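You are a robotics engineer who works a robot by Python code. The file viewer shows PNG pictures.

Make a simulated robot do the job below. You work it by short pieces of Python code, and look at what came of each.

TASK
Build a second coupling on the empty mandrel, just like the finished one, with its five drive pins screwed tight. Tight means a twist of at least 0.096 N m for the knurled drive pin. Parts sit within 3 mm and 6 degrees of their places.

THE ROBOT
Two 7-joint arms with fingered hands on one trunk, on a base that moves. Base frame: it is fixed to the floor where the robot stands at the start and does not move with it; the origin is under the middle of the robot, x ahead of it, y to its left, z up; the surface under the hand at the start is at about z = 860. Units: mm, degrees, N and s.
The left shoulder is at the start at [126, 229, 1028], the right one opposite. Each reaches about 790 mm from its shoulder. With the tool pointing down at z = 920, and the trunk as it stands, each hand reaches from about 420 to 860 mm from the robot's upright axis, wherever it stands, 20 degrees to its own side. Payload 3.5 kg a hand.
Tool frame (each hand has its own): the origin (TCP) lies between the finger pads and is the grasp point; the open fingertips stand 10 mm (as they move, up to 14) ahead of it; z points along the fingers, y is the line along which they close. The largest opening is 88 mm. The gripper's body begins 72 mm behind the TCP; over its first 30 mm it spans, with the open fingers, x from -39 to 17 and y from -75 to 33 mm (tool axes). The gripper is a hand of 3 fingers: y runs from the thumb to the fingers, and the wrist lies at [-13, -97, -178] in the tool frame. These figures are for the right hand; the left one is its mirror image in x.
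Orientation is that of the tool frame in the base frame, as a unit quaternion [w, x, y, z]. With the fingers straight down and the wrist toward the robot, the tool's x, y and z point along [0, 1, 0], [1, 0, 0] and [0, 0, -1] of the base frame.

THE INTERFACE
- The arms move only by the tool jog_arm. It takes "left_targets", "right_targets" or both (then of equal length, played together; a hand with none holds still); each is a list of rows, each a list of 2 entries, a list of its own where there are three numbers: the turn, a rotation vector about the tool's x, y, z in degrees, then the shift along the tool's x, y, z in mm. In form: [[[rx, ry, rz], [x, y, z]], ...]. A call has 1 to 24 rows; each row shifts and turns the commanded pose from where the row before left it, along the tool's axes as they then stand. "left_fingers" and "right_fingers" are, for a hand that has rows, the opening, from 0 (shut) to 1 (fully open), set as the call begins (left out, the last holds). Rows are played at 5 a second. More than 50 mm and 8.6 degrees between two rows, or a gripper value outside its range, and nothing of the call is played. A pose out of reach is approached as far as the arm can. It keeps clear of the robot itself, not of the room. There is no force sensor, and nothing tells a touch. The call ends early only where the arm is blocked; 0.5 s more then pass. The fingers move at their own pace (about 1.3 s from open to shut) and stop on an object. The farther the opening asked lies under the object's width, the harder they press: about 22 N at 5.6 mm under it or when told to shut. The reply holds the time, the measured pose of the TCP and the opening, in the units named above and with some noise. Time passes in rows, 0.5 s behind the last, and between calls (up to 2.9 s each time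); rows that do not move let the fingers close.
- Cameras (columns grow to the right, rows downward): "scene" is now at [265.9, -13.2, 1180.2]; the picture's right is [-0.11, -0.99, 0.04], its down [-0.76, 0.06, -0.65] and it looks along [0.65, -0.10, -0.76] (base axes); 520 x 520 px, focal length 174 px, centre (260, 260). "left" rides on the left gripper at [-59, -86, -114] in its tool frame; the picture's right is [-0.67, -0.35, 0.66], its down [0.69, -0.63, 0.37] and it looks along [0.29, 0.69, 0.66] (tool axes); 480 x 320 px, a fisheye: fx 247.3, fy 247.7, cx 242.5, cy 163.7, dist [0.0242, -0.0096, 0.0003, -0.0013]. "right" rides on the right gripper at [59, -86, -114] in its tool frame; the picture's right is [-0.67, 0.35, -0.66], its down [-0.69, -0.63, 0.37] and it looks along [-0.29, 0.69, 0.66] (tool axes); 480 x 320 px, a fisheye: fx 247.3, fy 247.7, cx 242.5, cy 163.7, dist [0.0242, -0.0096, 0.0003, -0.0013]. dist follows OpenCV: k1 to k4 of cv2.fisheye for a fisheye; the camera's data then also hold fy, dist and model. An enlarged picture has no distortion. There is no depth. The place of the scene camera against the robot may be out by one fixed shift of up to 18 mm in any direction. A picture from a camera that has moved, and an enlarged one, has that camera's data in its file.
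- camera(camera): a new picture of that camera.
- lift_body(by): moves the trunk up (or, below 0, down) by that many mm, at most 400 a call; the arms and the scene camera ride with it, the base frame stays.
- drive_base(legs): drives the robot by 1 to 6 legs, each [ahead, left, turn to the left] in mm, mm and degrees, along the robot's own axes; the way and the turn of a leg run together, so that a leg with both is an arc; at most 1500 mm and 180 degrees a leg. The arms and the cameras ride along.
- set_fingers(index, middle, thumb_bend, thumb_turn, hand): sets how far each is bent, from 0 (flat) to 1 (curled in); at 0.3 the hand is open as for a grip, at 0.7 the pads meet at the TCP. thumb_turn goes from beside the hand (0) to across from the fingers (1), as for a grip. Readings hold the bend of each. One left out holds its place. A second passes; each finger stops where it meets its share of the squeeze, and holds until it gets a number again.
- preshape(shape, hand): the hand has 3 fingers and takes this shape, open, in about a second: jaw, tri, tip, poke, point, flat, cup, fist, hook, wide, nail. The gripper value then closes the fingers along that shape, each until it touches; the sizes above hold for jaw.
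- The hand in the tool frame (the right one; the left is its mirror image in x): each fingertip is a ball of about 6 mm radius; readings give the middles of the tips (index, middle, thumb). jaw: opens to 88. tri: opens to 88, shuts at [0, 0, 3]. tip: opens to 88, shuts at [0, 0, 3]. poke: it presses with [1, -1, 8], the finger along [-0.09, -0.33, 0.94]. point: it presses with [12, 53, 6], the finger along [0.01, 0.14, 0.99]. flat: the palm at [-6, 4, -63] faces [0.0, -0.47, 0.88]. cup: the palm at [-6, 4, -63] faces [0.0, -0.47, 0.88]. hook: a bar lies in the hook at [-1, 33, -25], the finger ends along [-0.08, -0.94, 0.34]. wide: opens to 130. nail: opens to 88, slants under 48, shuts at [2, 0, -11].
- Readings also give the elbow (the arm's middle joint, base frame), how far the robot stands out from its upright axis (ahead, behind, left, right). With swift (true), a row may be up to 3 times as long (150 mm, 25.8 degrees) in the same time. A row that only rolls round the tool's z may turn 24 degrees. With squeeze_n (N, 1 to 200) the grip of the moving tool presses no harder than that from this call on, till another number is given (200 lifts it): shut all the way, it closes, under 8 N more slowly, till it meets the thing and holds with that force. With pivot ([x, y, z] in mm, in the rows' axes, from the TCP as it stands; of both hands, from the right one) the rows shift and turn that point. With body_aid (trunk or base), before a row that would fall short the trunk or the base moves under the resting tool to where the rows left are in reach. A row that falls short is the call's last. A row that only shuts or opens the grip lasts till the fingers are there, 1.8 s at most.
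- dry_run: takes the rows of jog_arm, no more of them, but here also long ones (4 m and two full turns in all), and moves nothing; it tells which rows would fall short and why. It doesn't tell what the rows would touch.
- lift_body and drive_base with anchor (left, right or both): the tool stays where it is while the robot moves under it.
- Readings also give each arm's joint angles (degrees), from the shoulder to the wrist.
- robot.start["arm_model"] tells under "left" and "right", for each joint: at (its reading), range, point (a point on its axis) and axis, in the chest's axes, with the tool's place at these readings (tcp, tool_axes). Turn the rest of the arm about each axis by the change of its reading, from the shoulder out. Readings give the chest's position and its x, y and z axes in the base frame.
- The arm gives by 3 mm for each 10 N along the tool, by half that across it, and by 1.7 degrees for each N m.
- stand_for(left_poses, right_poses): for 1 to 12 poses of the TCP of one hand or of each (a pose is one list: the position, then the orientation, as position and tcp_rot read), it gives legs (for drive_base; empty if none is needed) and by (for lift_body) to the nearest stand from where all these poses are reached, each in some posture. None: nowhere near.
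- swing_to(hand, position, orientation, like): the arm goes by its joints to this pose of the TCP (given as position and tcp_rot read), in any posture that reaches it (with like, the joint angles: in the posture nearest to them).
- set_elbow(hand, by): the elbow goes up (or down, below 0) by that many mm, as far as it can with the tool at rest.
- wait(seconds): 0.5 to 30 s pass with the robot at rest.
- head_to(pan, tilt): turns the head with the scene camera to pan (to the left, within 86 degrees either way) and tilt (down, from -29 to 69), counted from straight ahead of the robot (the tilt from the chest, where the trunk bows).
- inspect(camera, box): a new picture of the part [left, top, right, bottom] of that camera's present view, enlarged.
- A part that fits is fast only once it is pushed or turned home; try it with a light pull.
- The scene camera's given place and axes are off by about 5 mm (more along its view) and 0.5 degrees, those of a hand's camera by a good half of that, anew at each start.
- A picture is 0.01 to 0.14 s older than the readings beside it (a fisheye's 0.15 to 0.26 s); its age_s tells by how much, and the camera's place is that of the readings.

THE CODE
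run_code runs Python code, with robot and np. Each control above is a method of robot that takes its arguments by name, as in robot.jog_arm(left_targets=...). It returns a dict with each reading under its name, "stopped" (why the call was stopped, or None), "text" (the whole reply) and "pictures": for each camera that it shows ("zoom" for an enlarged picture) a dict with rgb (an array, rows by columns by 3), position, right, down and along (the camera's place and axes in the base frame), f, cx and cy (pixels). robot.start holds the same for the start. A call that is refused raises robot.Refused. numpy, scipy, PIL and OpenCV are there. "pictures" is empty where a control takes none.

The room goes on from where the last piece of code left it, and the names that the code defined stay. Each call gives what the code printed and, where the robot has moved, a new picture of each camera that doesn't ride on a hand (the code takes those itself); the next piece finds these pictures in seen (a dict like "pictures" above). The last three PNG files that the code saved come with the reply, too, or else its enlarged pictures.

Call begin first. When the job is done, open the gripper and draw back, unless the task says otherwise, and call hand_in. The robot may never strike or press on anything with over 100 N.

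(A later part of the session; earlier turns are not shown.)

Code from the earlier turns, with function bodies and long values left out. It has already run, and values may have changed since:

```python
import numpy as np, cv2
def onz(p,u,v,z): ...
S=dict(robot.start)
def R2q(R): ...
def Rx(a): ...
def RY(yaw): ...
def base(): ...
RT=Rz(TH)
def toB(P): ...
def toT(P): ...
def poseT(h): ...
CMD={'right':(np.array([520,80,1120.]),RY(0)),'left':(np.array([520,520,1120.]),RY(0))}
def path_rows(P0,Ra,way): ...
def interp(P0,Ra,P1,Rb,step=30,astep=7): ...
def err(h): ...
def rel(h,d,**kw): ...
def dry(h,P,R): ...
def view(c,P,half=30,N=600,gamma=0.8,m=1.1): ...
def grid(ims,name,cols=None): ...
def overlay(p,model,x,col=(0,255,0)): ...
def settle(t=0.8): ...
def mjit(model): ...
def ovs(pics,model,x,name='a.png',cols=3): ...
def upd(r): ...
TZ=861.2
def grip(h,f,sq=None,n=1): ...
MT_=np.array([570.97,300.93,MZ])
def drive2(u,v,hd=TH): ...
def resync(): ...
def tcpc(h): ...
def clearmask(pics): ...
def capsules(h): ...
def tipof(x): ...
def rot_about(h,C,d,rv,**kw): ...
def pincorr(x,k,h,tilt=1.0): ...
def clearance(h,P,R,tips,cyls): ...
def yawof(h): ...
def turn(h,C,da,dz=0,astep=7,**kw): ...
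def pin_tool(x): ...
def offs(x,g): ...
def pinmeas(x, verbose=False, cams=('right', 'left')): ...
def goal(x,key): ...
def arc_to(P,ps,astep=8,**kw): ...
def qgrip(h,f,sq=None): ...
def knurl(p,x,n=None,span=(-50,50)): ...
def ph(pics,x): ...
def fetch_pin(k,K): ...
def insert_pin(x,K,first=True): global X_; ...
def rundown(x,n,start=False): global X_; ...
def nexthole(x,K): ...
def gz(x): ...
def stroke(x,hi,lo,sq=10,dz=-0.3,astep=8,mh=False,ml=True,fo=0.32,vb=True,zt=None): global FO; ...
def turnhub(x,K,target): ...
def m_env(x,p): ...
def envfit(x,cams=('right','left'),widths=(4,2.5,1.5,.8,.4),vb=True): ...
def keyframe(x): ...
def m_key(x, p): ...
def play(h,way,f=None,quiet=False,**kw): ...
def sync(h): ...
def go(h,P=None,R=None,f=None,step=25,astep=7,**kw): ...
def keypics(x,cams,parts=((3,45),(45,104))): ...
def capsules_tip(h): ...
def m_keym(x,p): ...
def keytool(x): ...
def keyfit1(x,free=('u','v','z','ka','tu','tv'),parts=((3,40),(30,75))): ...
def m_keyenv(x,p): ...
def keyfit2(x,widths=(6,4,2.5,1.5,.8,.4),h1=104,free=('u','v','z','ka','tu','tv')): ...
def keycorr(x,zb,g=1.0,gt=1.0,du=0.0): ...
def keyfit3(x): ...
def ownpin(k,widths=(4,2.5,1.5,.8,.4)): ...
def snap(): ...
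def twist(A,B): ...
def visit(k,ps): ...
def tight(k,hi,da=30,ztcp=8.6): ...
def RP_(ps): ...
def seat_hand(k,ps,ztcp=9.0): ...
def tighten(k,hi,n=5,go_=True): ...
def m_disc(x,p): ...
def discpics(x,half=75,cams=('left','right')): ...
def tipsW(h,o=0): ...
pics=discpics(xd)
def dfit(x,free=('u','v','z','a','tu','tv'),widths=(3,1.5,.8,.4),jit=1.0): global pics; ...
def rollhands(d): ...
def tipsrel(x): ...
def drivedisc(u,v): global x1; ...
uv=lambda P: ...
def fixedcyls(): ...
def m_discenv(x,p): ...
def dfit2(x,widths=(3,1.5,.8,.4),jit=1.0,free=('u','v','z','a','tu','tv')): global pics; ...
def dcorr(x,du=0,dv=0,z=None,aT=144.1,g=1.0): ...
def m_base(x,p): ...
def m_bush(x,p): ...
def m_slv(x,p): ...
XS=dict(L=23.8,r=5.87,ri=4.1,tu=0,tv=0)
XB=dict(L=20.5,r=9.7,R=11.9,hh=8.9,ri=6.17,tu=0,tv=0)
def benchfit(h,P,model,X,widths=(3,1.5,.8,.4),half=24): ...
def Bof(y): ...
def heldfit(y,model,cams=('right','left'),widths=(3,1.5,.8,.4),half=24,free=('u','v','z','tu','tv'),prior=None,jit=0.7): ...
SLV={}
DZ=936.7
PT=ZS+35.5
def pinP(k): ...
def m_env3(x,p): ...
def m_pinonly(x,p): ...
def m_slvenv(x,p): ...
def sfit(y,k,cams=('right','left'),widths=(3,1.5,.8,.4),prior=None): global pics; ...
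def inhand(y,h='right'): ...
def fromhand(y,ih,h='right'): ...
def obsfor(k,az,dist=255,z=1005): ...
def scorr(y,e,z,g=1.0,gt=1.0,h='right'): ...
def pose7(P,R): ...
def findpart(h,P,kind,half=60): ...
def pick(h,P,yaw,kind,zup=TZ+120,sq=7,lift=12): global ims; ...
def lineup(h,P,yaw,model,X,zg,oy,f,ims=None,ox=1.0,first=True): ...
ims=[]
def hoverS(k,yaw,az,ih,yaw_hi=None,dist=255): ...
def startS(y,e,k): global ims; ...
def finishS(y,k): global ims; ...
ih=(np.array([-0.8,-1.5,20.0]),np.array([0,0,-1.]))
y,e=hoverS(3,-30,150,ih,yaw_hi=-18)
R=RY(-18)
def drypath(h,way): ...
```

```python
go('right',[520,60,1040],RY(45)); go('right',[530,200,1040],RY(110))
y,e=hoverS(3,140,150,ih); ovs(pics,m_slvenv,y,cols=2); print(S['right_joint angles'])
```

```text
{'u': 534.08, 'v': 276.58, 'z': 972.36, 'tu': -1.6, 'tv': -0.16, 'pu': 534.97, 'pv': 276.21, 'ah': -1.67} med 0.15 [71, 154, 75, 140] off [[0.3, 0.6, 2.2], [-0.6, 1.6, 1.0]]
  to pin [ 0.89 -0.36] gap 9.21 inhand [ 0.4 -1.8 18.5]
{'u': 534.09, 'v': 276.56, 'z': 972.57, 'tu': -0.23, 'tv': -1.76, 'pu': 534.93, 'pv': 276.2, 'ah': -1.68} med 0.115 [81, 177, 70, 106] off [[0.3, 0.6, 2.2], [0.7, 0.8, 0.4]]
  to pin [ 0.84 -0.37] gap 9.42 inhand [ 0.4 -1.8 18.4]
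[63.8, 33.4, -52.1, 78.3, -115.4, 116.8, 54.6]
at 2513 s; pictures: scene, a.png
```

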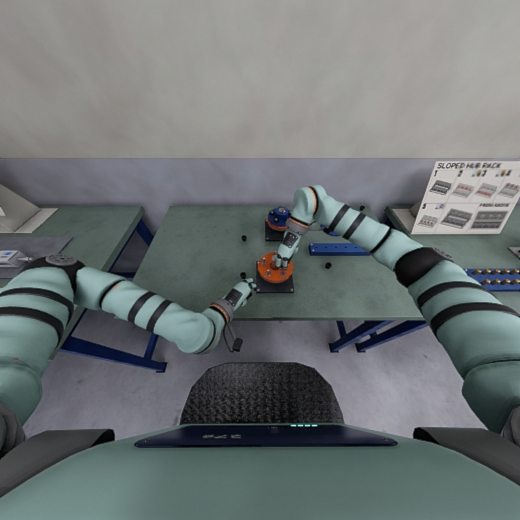

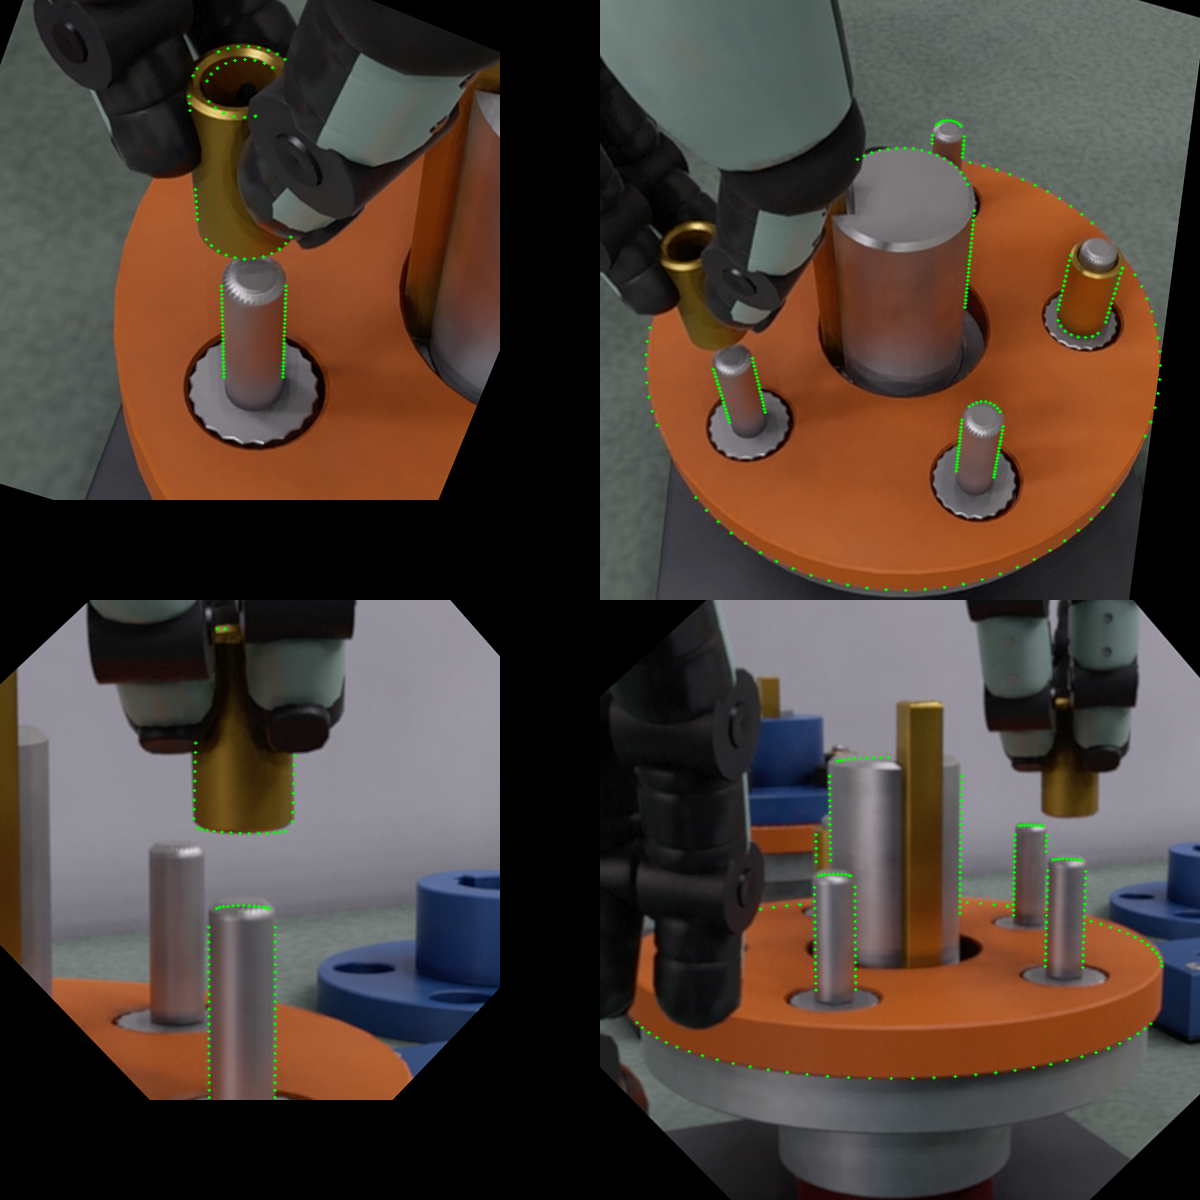

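```python
y,e=startS(y,e,3); y=finishS(y,3)
```

```text
{'u': 534.73, 'v': 276.79, 'z': 965.05, 'tu': -1.06, 'tv': -0.66, 'pu': 534.92, 'pv': 276.28, 'ah': -1.77} med 0.104 [76, 166, 72, 142] off [[0.3, 1.1, 1.6], [-1.1, 1.7, 1.3]]
  to pin [ 0.19 -0.52] gap 1.9 inhand [-0.2 -0.9 18.4]
{'u': 534.79, 'v': 276.29, 'z': 959.22, 'tu': -2.33, 'tv': -0.3, 'pu': 535.04, 'pv': 276.22, 'ah': -1.68} med 0.119 [51, 148, 64, 123] off [[0.2, -0.3, 1.0], [-1.4, 1.9, 1.3]]
  to pin [ 0.25 -0.07] gap -3.93 inhand [-0.1 -1.1 18.8]
{'u': 535.39, 'v': 276.03, 'z': 949.47, 'tu': -1.57, 'tv': -1.66, 'pu': 534.88, 'pv': 276.23, 'ah': -1.6} med 0.102 [35, 133, 44, 102] off [[1.2, 0.1, 0.8], [-1.2, 1.8, 1.3]]
  to pin [-0.52  0.19] gap -13.68 inhand [-1.  -0.7 18.4]
{'u': 536.4, 'v': 274.66, 'z': 937.03, 'tu': -2.56, 'tv': 0.87, 'pu': 534.84, 'pv': 275.92, 'ah': -1.77} med 0.121 [59, 153, 63, 101] off [[-0.2, 0.8, 0.5], [2.0, 0.6, -0.1]]
  to pin [-1.56  1.26] gap -26.12 inhand [ 0.9 -3.  41.9]
at 2526 s; pictures: scene, a.png
```

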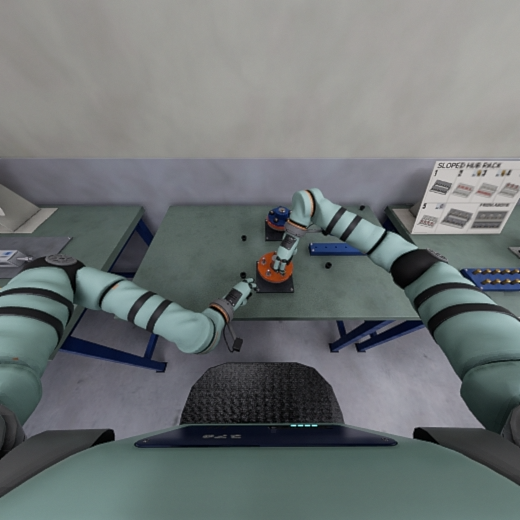

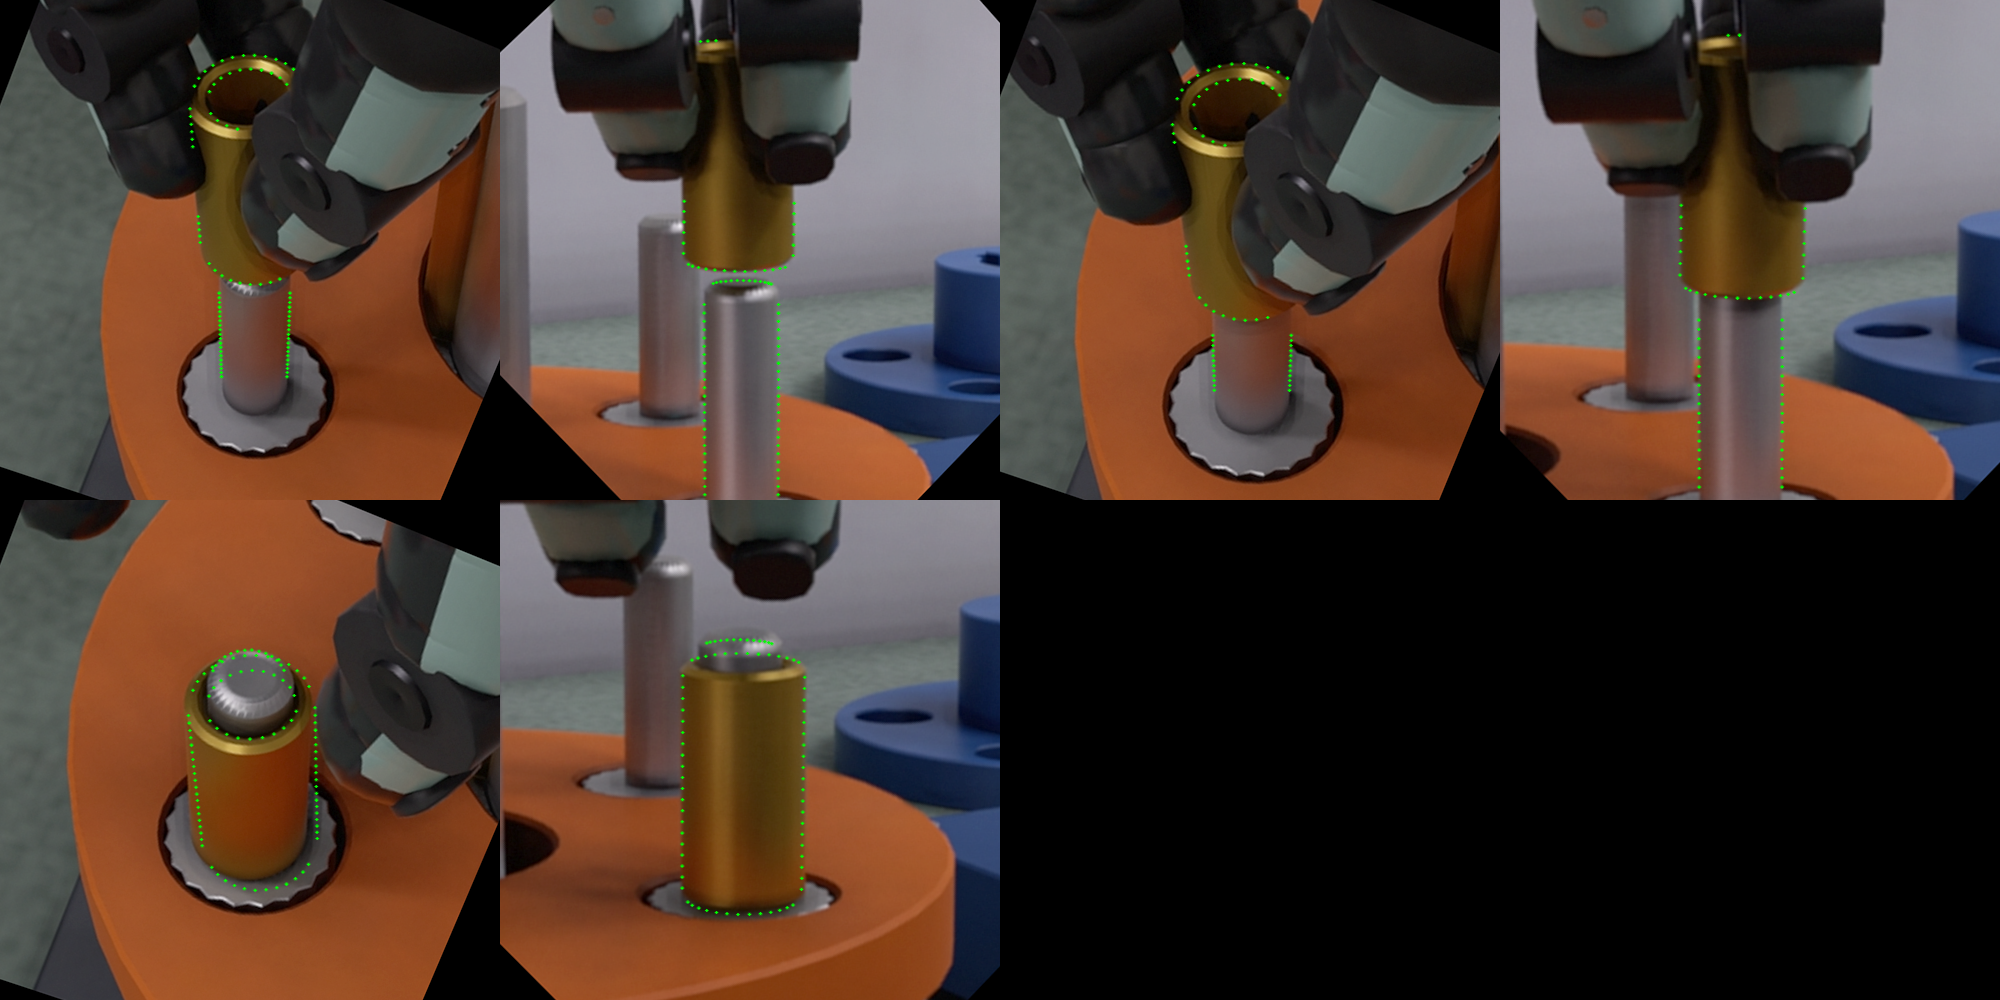

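```python
go('right',CMD['right'][0]*[1,1,0]+[0,0,1040],step=12); go('right',[540,180,1040],RY(80)); go('right',[600,0,1030],RY(30))
print(S['right_joint angles'])
for yw in(-20,0,15,30): print(yw,drypath('right',[([700,-168,990],RY(yw)),([700,-168,878],RY(yw))]))
v=view('right',[730,-140,872],90,N=700); grid([v['rgb']],'a.png',1)
```

```text
[27.4, 53.8, -2.7, 98.6, -142.1, 95.0, 140.6]
-20 (5, 'every row is in reach')
0 (5, 'every row is in reach')
15 (5, 'right hand would fall short: row 5 (row 5: the arm is stretched; short by 33.0 mm and 0.0 degrees; the last pose is in reach with the trunk moved by -150.0 mm; with body_aid the robot looks for a place from which the rows are in reach)')
30 (5, 'right hand would fall short: row 3, 4, 5 (row 3: the arm is stretched; short by 9.0 mm and 0.0 degrees; the last pose is in reach with the trunk moved by -200.0 mm; with body_aid the robot looks for a place from which the rows are in reach)')
at 2536 s; pictures: scene, a.png
```

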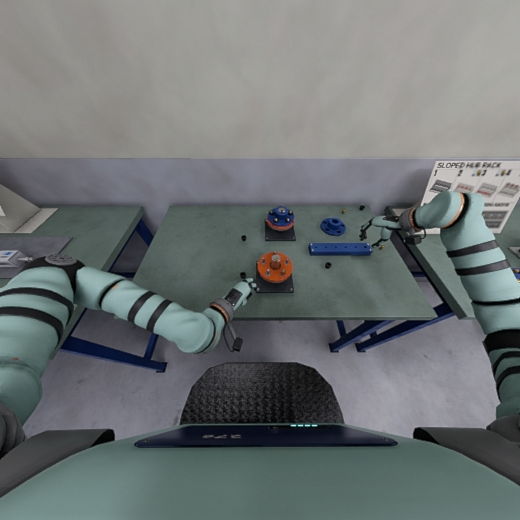

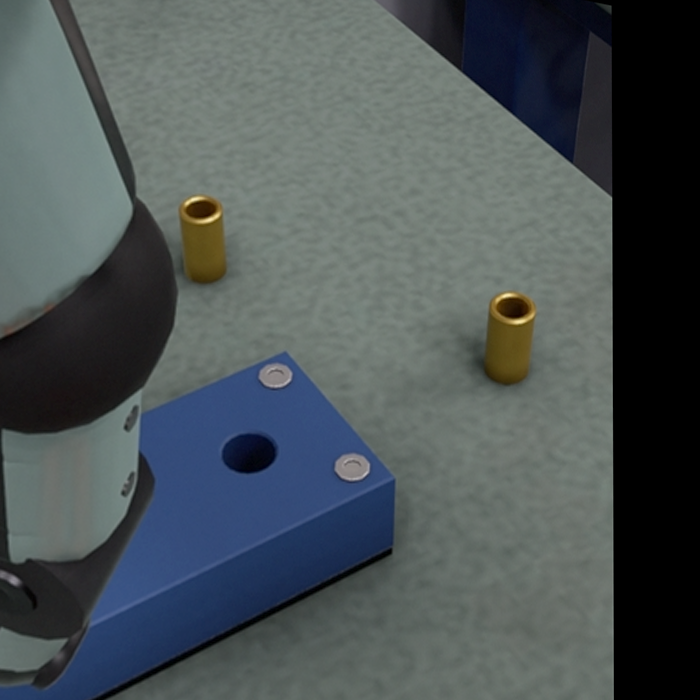

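```python
SA=onz(v,512,306,TZ+23.8); SB=onz(v,202,209,TZ+23.8); print(SA,SB,onz(v,395,480,888),onz(v,287,352,888))
def pick(h,P,yaw,kind,zup=TZ+120,sq=7,lift=12):
    global ims
    model,X,zg,oy,f=(m_slv,XS,19,0.5,0.33) if kind=='slv' else (m_bush,XB,ZGB,OYB,0.47)
    ims=[]; R=RY(yaw); sg=1 if h=='right' else -1
    go(h,np.array([P[0],P[1],zup])+R@[-sg*12,-8,0],R,f=f); Q,p=findpart(h,P,kind); ims.append(p['rgb'])
    if Q is None: grid(ims,'a.png',1); raise RuntimeError('not found')
    y=lineup(h,Q,yaw,model,X,zg,oy,f,ims); tz=tcpc(h)[2]-y['z']
    grip(h,0,sq); rel(h,[0,0,lift],step=3,quiet=True); settle()
    ims.append(view(h,tcpc(h)-[0,0,8],24,N=500)['rgb']); print(S[h+'_fingertips'])
    grid(ims,'a.png',4); return np.array([-sg*0.5,-1.5,tz+0.3]),np.array([0,0,-1.])
ih=pick('right',SA,-12,'slv')
```

```text
[ 710.3  -175.92  885.  ] [ 786.27 -128.27  885.  ] [ 675.93 -117.57  888.  ] [ 723.79 -118.02  888.  ]
found (np.float64(1.574456394485607), array([ 711.72, -176.6 ,  873.2 ]), np.float64(195.37919999999997))
bench [ 710.21 -176.67  861.04] [85] 0.057
bench [ 709.36 -177.05  860.59] [67] 0.058
 e [ 0.26 -1.64 -9.24]
bench [ 709.98 -176.84  860.89] [84] 0.078
 e [-0.16  1.28 -0.43]
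bench [ 710.26 -176.36  860.65] [85] 0.073
 e [ 0.3   0.31 -0.07]
grip right 0 w 4.5 [[7.9, 4.6, 4.1], [-6.9, 8.4, 2.4], [-0.3, -9.9, 2.0]] 
[[8.1, 5.2, 3.8], [-7.9, 8.1, 3.3], [0.9, -8.6, 1.9]]
at 2553 s; pictures: scene, a.png
```

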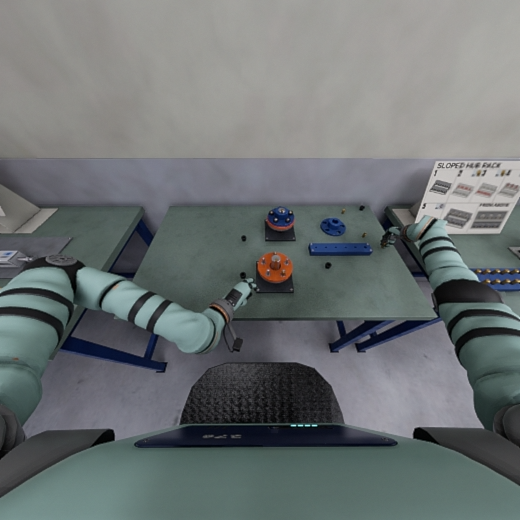

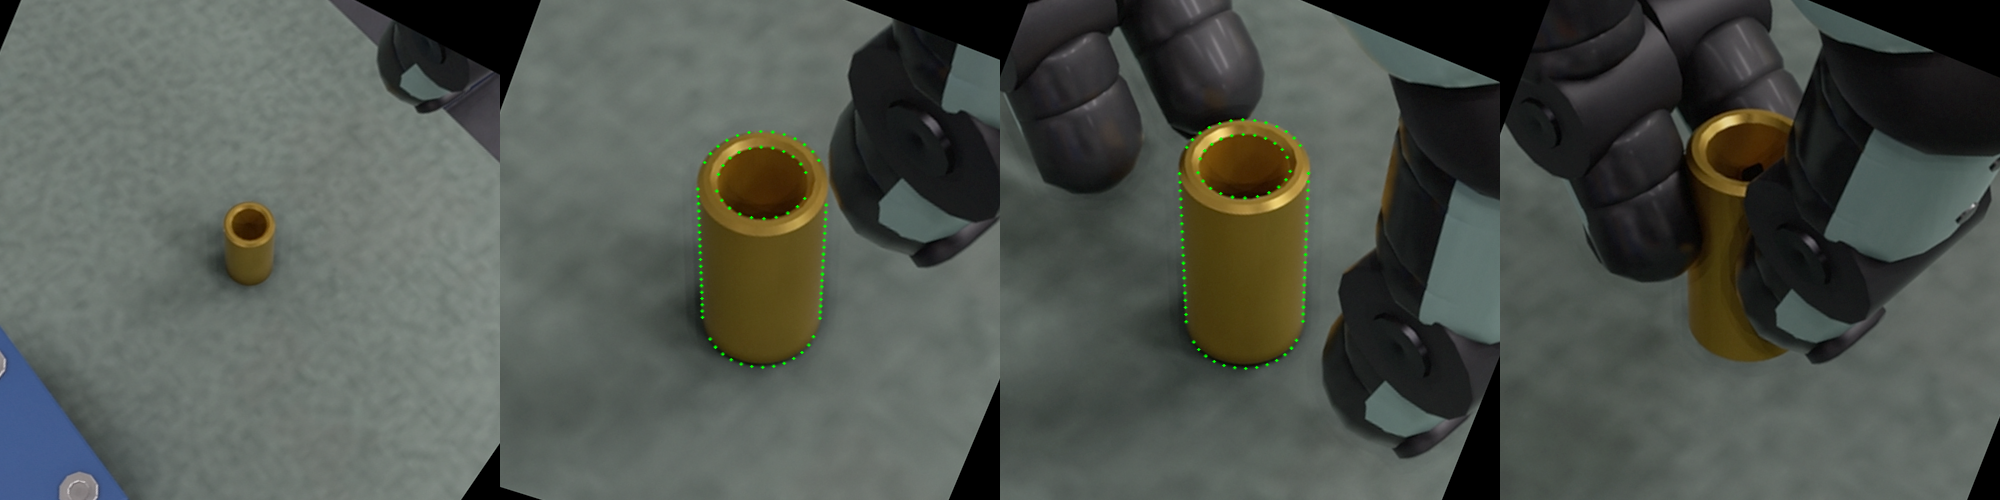

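```python
go('right',CMD['right'][0]*[1,1,0]+[0,0,1000],step=15)
P,R=obsfor(4,144,275); print(P,np.linalg.norm((P-MT_)[:2]))
print(drypath('right',[([600,0,1040],RY(35)),(pinP(4)*[1,1,0]+[0,0,1035],RY(38)),(pinP(4)*[1,1,0]+[0,0,955],RY(38))]))
go('right',[600,0,1040],RY(35))
y,e=hoverS(4,38,144,ih,dist=275); ovs(pics,m_slvenv,y,cols=2); print(S['right_joint angles'])
```

```text
[504.66 383.55 962.03] 105.94059068511714
(10, 'every row is in reach')
{'u': 582.19, 'v': 258.28, 'z': 971.3, 'tu': 5.03, 'tv': -1.49, 'pu': 583.47, 'pv': 259.05, 'ah': -1.53} med 0.123 [59, 213, 62, 154] off [[-0.8, -0.9, 1.9], [-0.3, 2.0, -0.9]]
  to pin [1.28 0.78] gap 8.15 inhand [ 0.1 -1.1 17.4]
{'u': 582.24, 'v': 258.17, 'z': 971.27, 'tu': 5.5, 'tv': 0.06, 'pu': 583.59, 'pv': 258.98, 'ah': -1.56} med 0.09 [74, 228, 78, 163] off [[-0.8, -0.9, 1.9], [-0.6, 2.1, -0.7]]
  to pin [1.35 0.81] gap 8.12 inhand [ 0.  -1.1 17.5]
[42.1, 35.6, -34.3, 108.2, -162.5, 92.7, 169.7]
at 2573 s; pictures: scene, a.png
```

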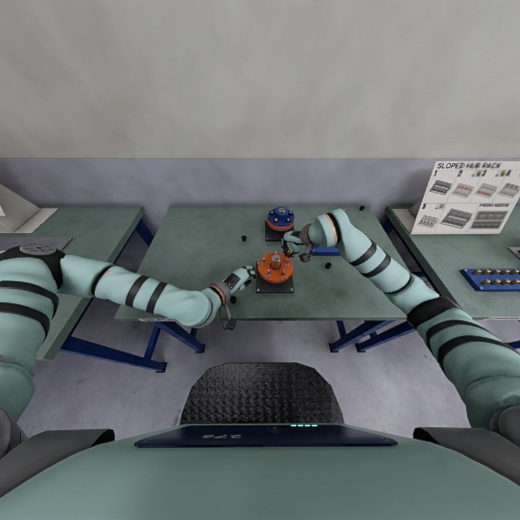

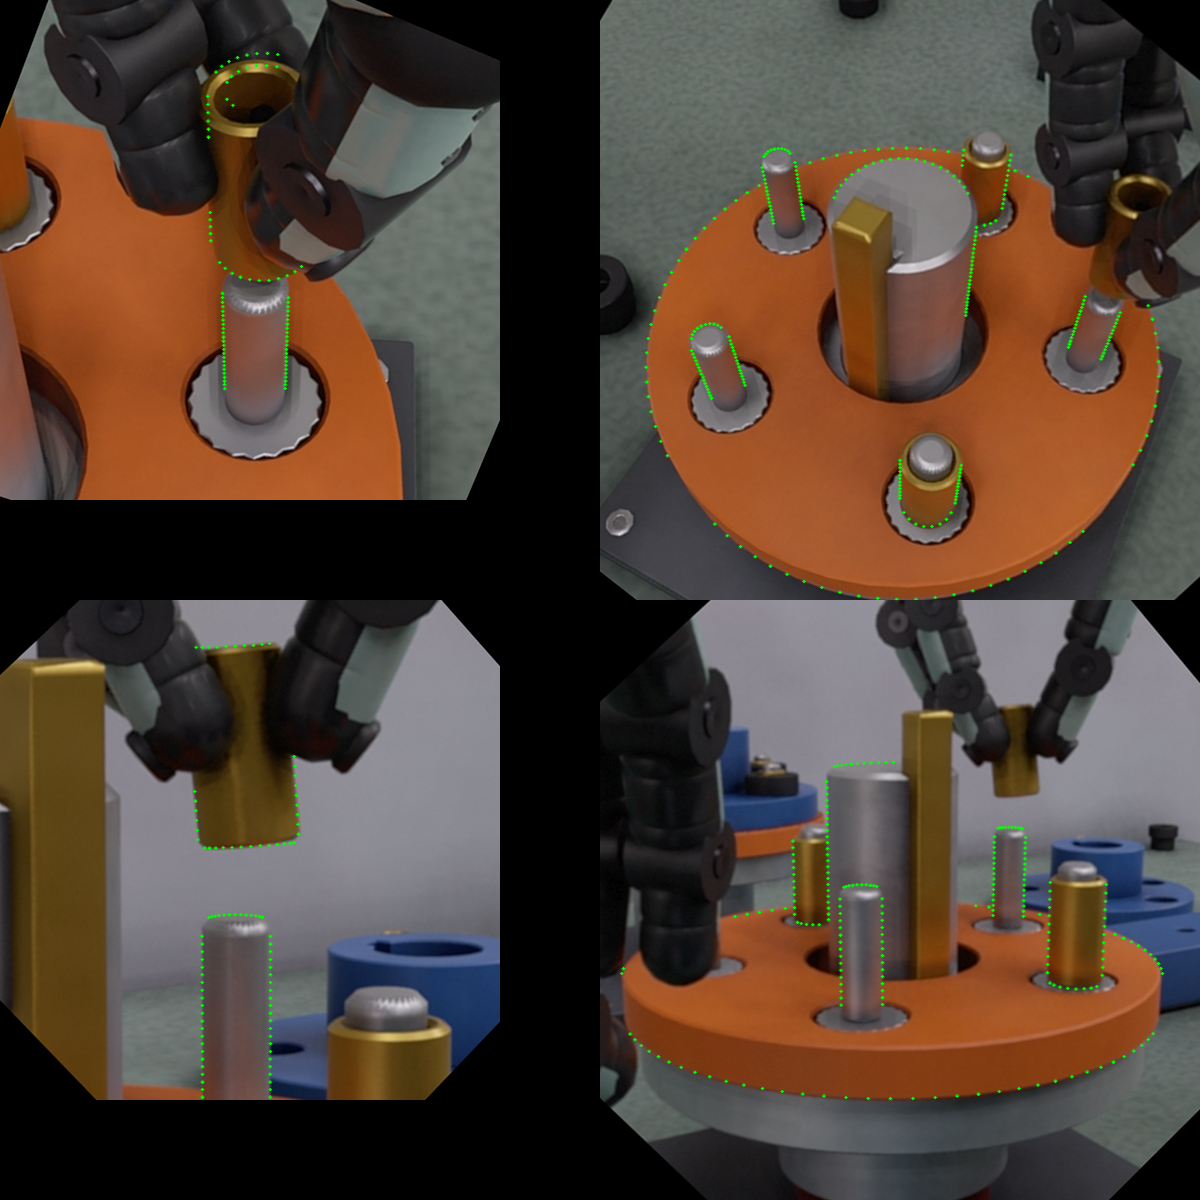

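```python
ihh=inhand(y); turn('right',CMD['right'][0],7); settle(); y=fromhand(y,ihh); y,e=sfit(y,4)
y,e=startS(y,e,4); y=finishS(y,4)
```

```text
{'u': 583.01, 'v': 258.15, 'z': 971.59, 'tu': 4.91, 'tv': 0.77, 'pu': 583.59, 'pv': 259.0, 'ah': -1.56} med 0.099 [72, 212, 80, 168] off [[0.9, -0.4, 1.3], [-0.7, 2.2, -0.6]]
  to pin [0.59 0.85] gap 8.44 inhand [-0.7 -1.5 17.8]
{'u': 583.36, 'v': 259.19, 'z': 966.23, 'tu': 0.6, 'tv': 1.23, 'pu': 583.62, 'pv': 258.99, 'ah': -1.55} med 0.099 [79, 207, 75, 167] off [[0.0, -1.1, 0.6], [-0.7, 2.1, -0.7]]
  to pin [ 0.26 -0.19] gap 3.08 inhand [ 0.5 -1.8 17.4]
{'u': 583.76, 'v': 259.04, 'z': 960.3, 'tu': -1.63, 'tv': 0.46, 'pu': 583.56, 'pv': 258.99, 'ah': -1.57} med 0.096 [46, 197, 66, 161] off [[0.9, 0.2, 1.0], [-0.7, 2.2, -0.6]]
  to pin [-0.19 -0.05] gap -2.85 inhand [-0.3 -1.1 17.4]
{'u': 583.91, 'v': 258.95, 'z': 948.37, 'tu': -0.81, 'tv': 1.05, 'pu': 583.65, 'pv': 259.02, 'ah': -1.55} med 0.103 [48, 181, 46, 142] off [[-0.1, -0.5, 1.2], [-0.8, 2.2, -0.6]]
  to pin [-0.26  0.07] gap -14.78 inhand [-0.6 -1.3 18.1]
{'u': 583.37, 'v': 258.87, 'z': 936.16, 'tu': -0.19, 'tv': 0.22, 'pu': 583.29, 'pv': 258.95, 'ah': -1.58} med 0.108 [68, 189, 68, 142] off [[-0.6, -0.8, 1.9], [-0.5, 2.1, -0.7]]
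  to pin [-0.08  0.09] gap -26.99 inhand [-0.8 -3.1 41.5]
at 2587 s; pictures: scene, a.png
```

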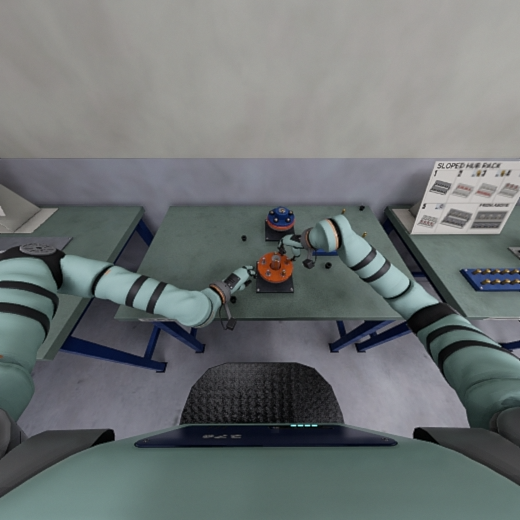

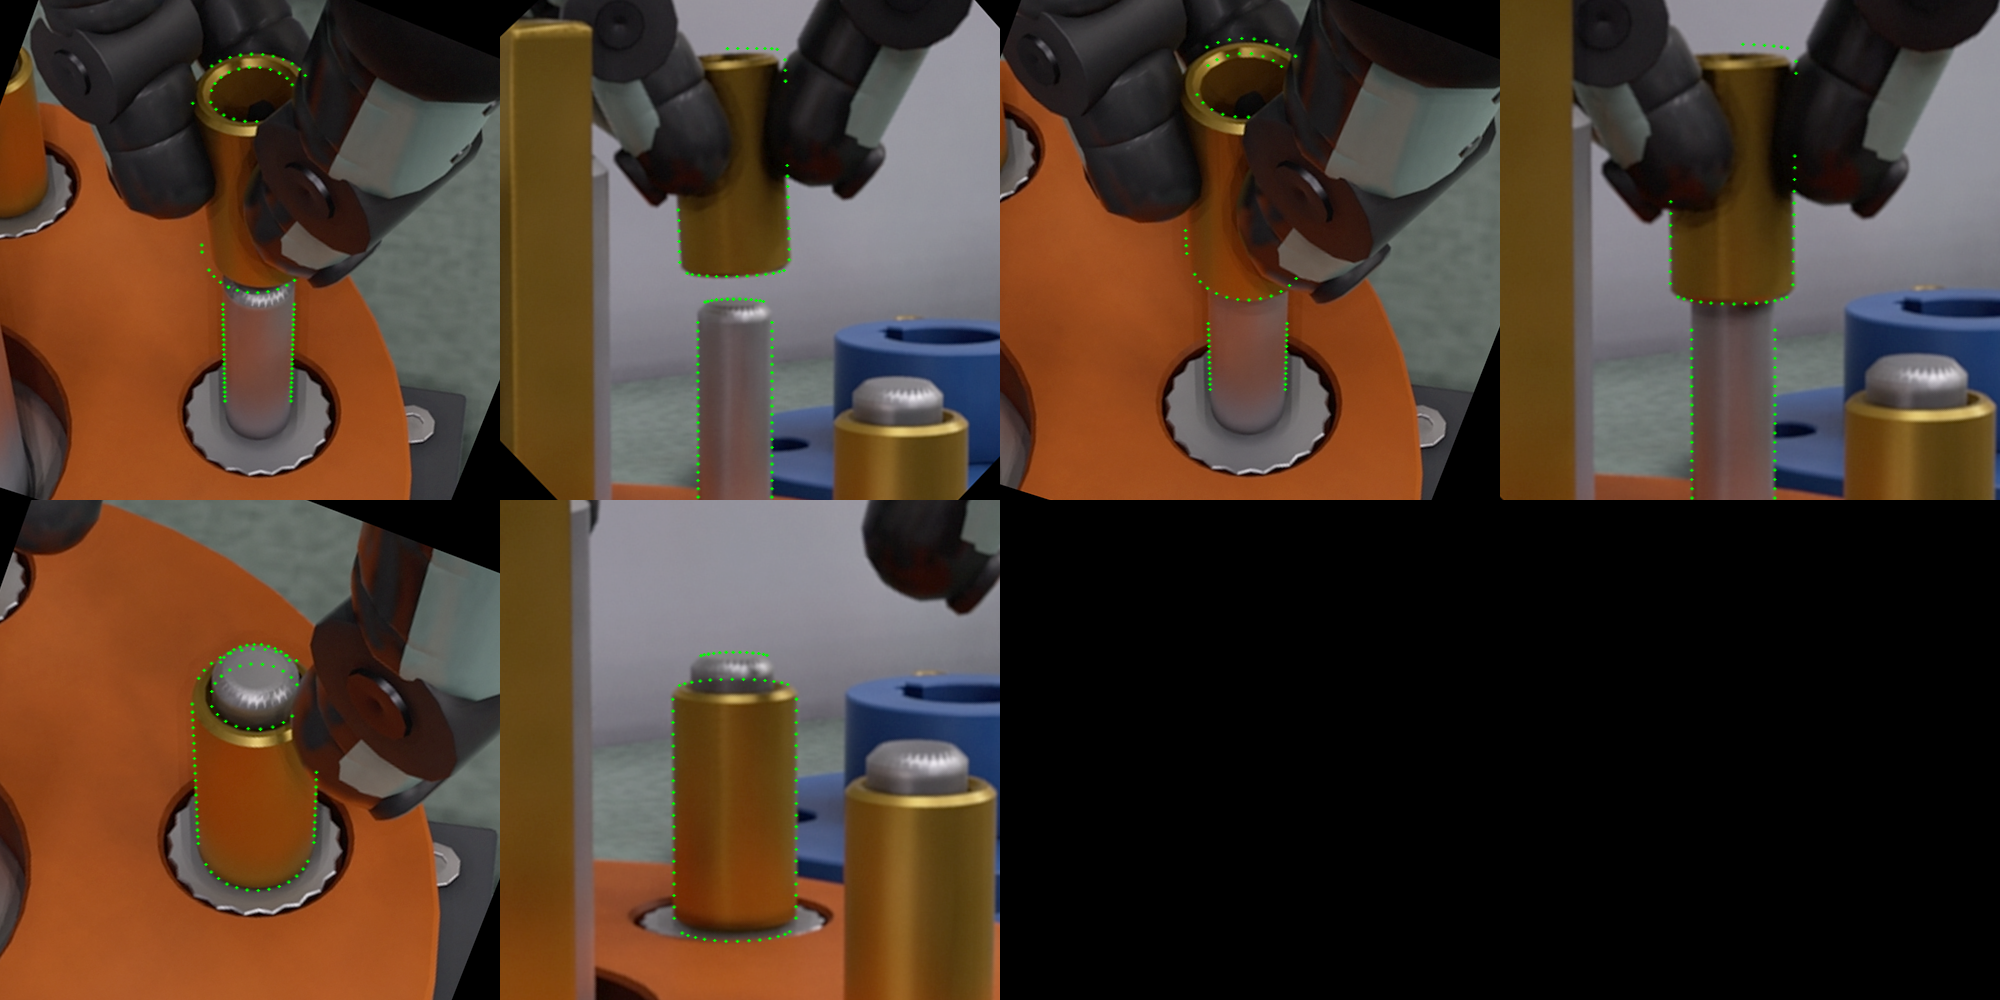

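```python
def basepos(): b=base(); return toT([b[0],b[1],0])
def park():
    for h in('right','left'): sync(h); go(h,CMD[h][0]*[1,1,0]+[0,0,max(1045,CMD[h][0][2])],step=15)
    b=basepos(); go('left',b+[440,200,1100],RY(-20))
def drv(u,v):
    drive2(u,v); resync()
    for h in('left','right'): sync(h)
park(); go('right',basepos()+[500,-220,1060],RY(30))
drv(125,110)
print(S['right_joint angles'])
for yw in(-10,0,15): print(yw,drypath('right',[(SB*[1,1,0]+[0,0,990],RY(yw)),(SB*[1,1,0]+[0,0,878],RY(yw))]))
v1=view('scene',[950,-120,872],110,N=700); grid([v1['rgb']],'a.png',1)
```

```text
Traceback (most recent call last):
  File "code188", line 4, in park
    b=basepos(); go('left',b+[440,200,1100],RY(-20))
                 ~~^^^^^^^^^^^^^^^^^^^^^^^^^^^^^^^^^
  File "code112", line 24, in go
    sync(h); move(h,P,R,f,step,astep,quiet=True,**kw); sync(h)
             ~~~~^^^^^^^^^^^^^^^^^^^^^^^^^^^^^^^^^^^^
  File "code12", line 31, in move
    return play(h,interp(*CMD[h],P,R,step,astep),f,quiet,**kw)
  File "code112", line 15, in play
    CMD[h]=poseT(h); raise RuntimeError('move off: %s %s %s'%(r['stopped'],e,odd))
                     ^^^^^^^^^^^^^^^^^^^^^^^^^^^^^^^^^^^^^^^^^^^^^^^^^^^^^^^^^^^^^
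RuntimeError: move off: None (array([-14.91, -76.85, -25.3 ]), array([ -8.19, -14.61,  -8.18])) []
at 2594 s; pictures: scene
```

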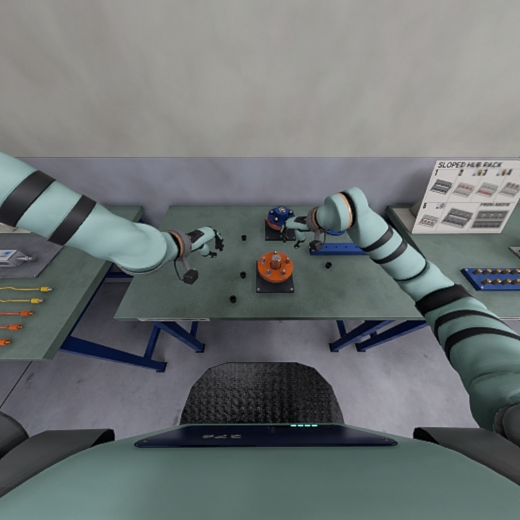

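```python
print(poseT('left'),S['left_joint angles'],S['left_elbow'])
print(drypath('left',[(basepos()+[440,200,1100],RY(-20))]))
print(robot.start['arm_model']['left']['range'])
```

```text
(array([ 522.92,  476.47, 1074.7 ]), array([[ 0.48,  0.85,  0.24],
       [ 0.88, -0.45, -0.16],
       [-0.03,  0.29, -0.96]])) [132.8, 55.5, -146.5, 137.1, 164.2, 45.8, -50.6] [590.2, 517.8, 1460.3]
(2, 'left hand would fall short: row 1, 2 (row 1: joint 3, 5 at its end (1 is at the shoulder); short by 39.0 mm and 10.0 degrees; another posture of the arm reaches the last pose; with body_aid the robot looks for a place from which the rows are in reach)')
[[-66.0, 170.0], [-23.0, 147.0], [-147.0, 147.0], [2.0, 144.0], [-164.0, 164.0], [-164.0, 164.0], [-172.0, 172.0]]
at 2594 s; pictures: scene
```

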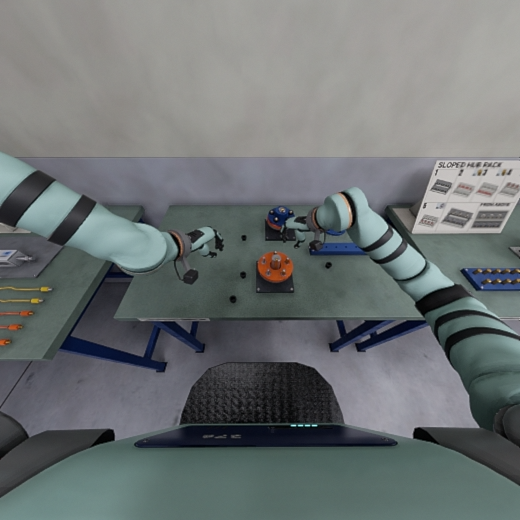

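```python
sync('right'); go('right',[540,120,1070],RY(40))
r=upd(robot.lift_body(by=90)); settle()
for h in('left','right'): CMD[h]=poseT(h)
print(CMD['left'][0],CMD['right'][0],S['chest position'])
def swing(h,P,R,like):
    r=upd(robot.swing_to(hand=h,position=[float(a) for a in toB(P)],orientation=R2q(RT@R),like=like)); settle()
    CMD[h]=(np.array(P,float),R); print(h,r['stopped'],S[h+'_joint angles'],err(h),S[h+'_elbow'])
b=basepos()
try: swing('left',b+[440,180,1170],Rx(-20)@RY(-10),[49.2,73.6,-53.7,125,80,-70,116.5])
except robot.Refused as e_: print('refused',e_)
```

```text
[ 522.93  477.23 1164.  ] [ 538.47  118.96 1158.8 ] [205.0, 297.0, 1335.7]
left None [63.3, 80.1, -65.5, 126.2, 74.9, -52.4, 84.1] (array([ 1.45, -0.29, -0.8 ]), array([ 0.06,  0.11, -0.18])) [585.9, 682.6, 1367.4]
at 2602 s; pictures: scene
```

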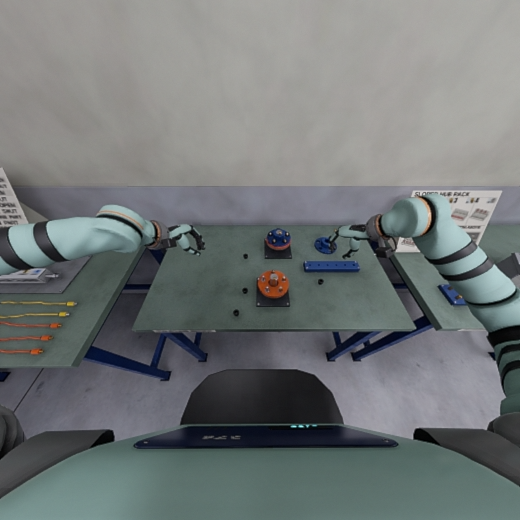

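```python
print(S['right_joint angles'])
try: swing('right',b+[460,-200,1170],Rx(20)@RY(10),[55,75,-55,122,80,-60,95])
except robot.Refused as e_: print('refused',e_)
r=upd(robot.lift_body(by=-90)); settle()
for h in('left','right'): CMD[h]=poseT(h)
print(CMD['left'][0],CMD['right'][0],S['chest position'])
drv(125,110)
for yw in(-10,0,15): print(yw,drypath('right',[(SB*[1,1,0]+[0,0,990],RY(yw)),(SB*[1,1,0]+[0,0,878],RY(yw))]))
v1=view('scene',[950,-120,872],110,N=700); grid([v1['rgb']],'a.png',1)
```

```text
[31.9, 56.6, -16.2, 116.9, -139.7, 95.3, 156.2]
right None [61.4, 79.8, -66.3, 120.4, 76.4, -47.3, 75.6] (array([-0.69, -1.34, -0.3 ]), array([ 0.05, -0.06,  0.09])) [196.2, -240.2, 1374.9]
[ 538.89  533.95 1079.4 ] [ 557.09  153.91 1080.4 ] [213.2, 295.3, 1263.7]
drive None [160.9  55.8 -22.9] [126.7  113.79   0.  ]
(array([-2.52, -4.35,  1.4 ]), array([ 0. ,  0. , -0.1])) (array([-0.98, -4.97,  1.  ]), array([ 0.1 , -0.05, -0.11]))
-10 (6, 'every row is in reach')
0 (6, 'every row is in reach')
15 (6, 'every row is in reach')
at 2613 s; pictures: scene, a.png
```

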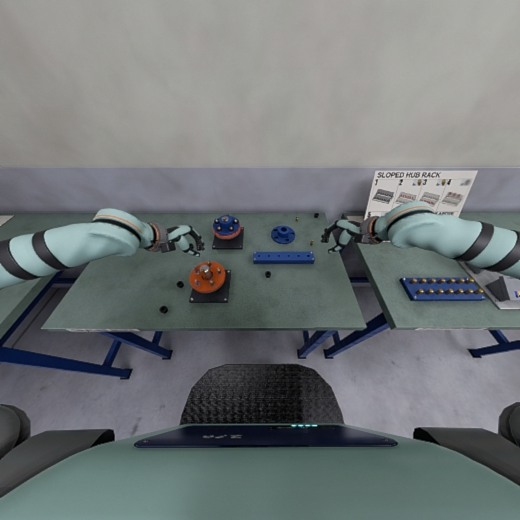

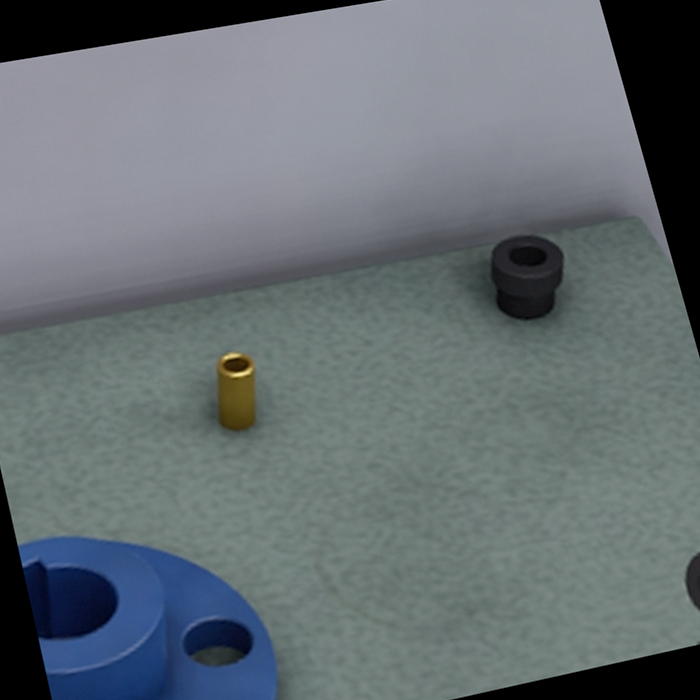

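```python
print(onz(v1,236,364,TZ+23.8),onz(v1,527,257,TZ+20.5),onz(v1,0,332,TZ),onz(v1,637,217,TZ))
go('right',[700,-120,1020],RY(0))
ih=pick('right',SB,0,'slv')
v2=view('right',[960,-120,872],130,N=700); grid([v2['rgb']],'b.png',1)
```

```text
[937.62 -79.5  885.  ] [ 967.6  -185.45  881.7 ] [1007.01  -19.66  861.2 ] [1004.86 -239.88  861.2 ]
found (np.float64(3.4969147045659117), array([ 789.36, -129.92,  873.2 ]), np.float64(195.43679999999998))
bench [ 787.1  -128.86  861.07] [77] 0.061
bench [ 788.06 -129.43  860.8 ] [85] 0.072
 e [ 1.1   0.05 -8.2 ]
bench [ 787.99 -128.47  860.89] [79] 0.077
 e [-0.65 -0.68 -1.61]
bench [ 785.82 -128.2   860.16] [79] 0.076
 e [-0.22  0.91  1.35]
bench [ 788.35 -129.39  861.01] [85] 0.08
 e [ 1.02 -0.06 -0.8 ]
bench [ 788.38 -129.28  860.84] [84] 0.081
 e [ 1.09 -0.05 -0.86]
grip right 0 w 2.6 [[8.5, 1.5, 2.6], [-6.5, 8.5, 3.0], [1.6, -9.1, 2.1]] 
[[6.9, 3.6, 3.3], [-7.2, 9.8, 2.4], [-0.2, -8.7, 2.0]]
at 2633 s; pictures: scene, a.png, b.png
```

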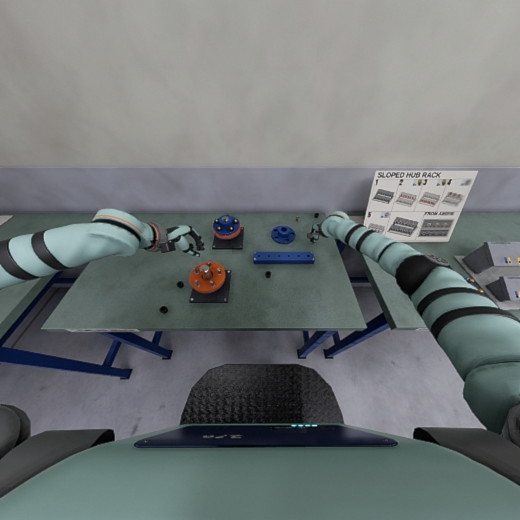

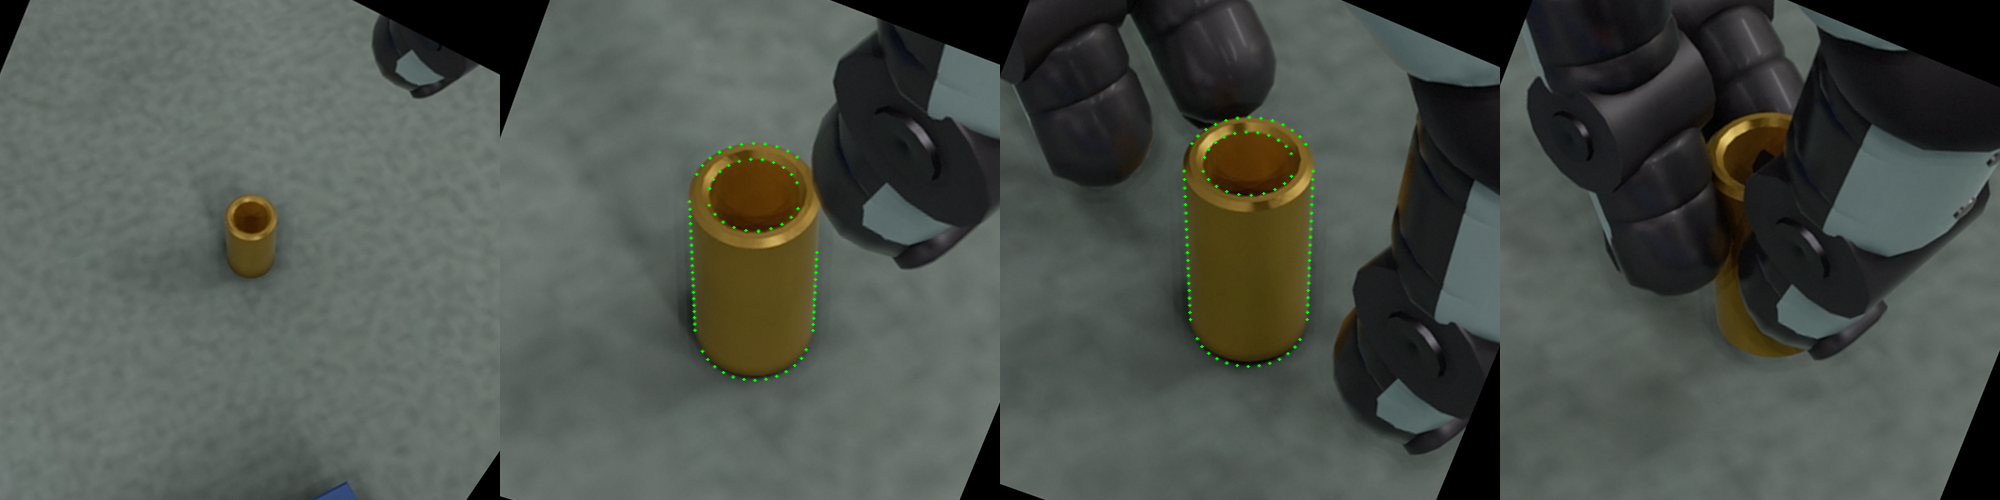

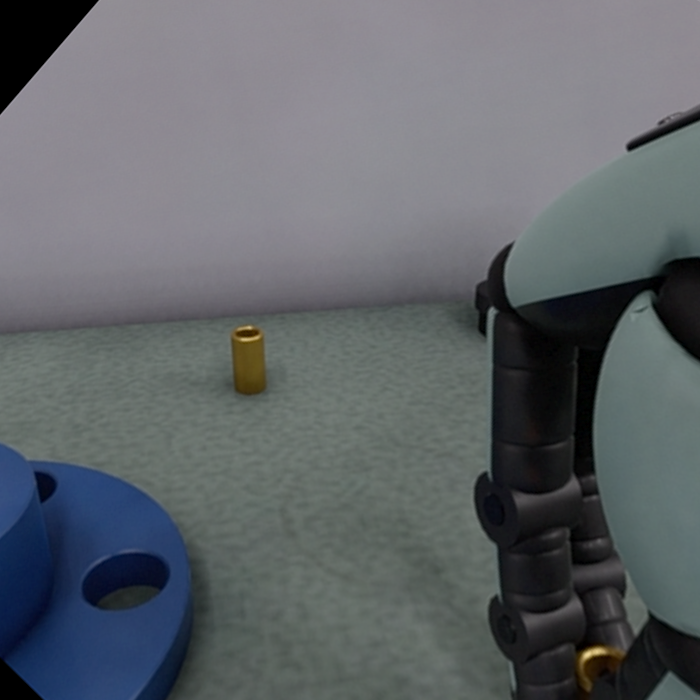

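```python
SC=onz(v2,248,332,TZ+23.8); print(SC,onz(v2,0,332,TZ),onz(v2,470,302,TZ))
rel('right',[0,0,-11],step=2,quiet=True); settle(); qgrip('right',0.33); settle(); sync('right')
ims=[]; P=tcpc('right')+[0,-2.5,0]
y=lineup('right',P,0,m_slv,XS,19,1.0,0.33,ims,ox=2.0,first=False); tz=tcpc('right')[2]-y['z']
grip('right',0,7); rel('right',[0,0,12],step=3,quiet=True); settle(); print(S['right_fingertips'])
ims.append(view('right',tcpc('right')-[0,0,8],24,N=500)['rgb']); grid(ims,'a.png',3); ih=(np.array([-0.3,-1.2,tz]),np.array([0,0,-1.]))
```

```text
[954.76 -82.6  885.  ] [1025.98   17.58  861.2 ] [1020.24 -187.39  861.2 ]
bench [ 785.21 -130.87  860.29] [75] 0.091
 e [-2.58 -3.94 -1.51]
bench [ 785.73 -131.99  860.85] [85] 0.071
 e [-0.64 -1.21  0.54]
bench [ 785.82 -131.35  860.07] [79] 0.07
 e [-0.17  0.5   1.07]
grip right 0 w 4.7 [[8.0, 7.9, 3.0], [-7.8, 7.4, 3.0], [0.3, -9.6, 2.2]] 
[[6.8, 7.7, 3.9], [-8.3, 5.1, 3.4], [0.3, -9.4, 1.5]]
at 2645 s; pictures: scene, a.png
```

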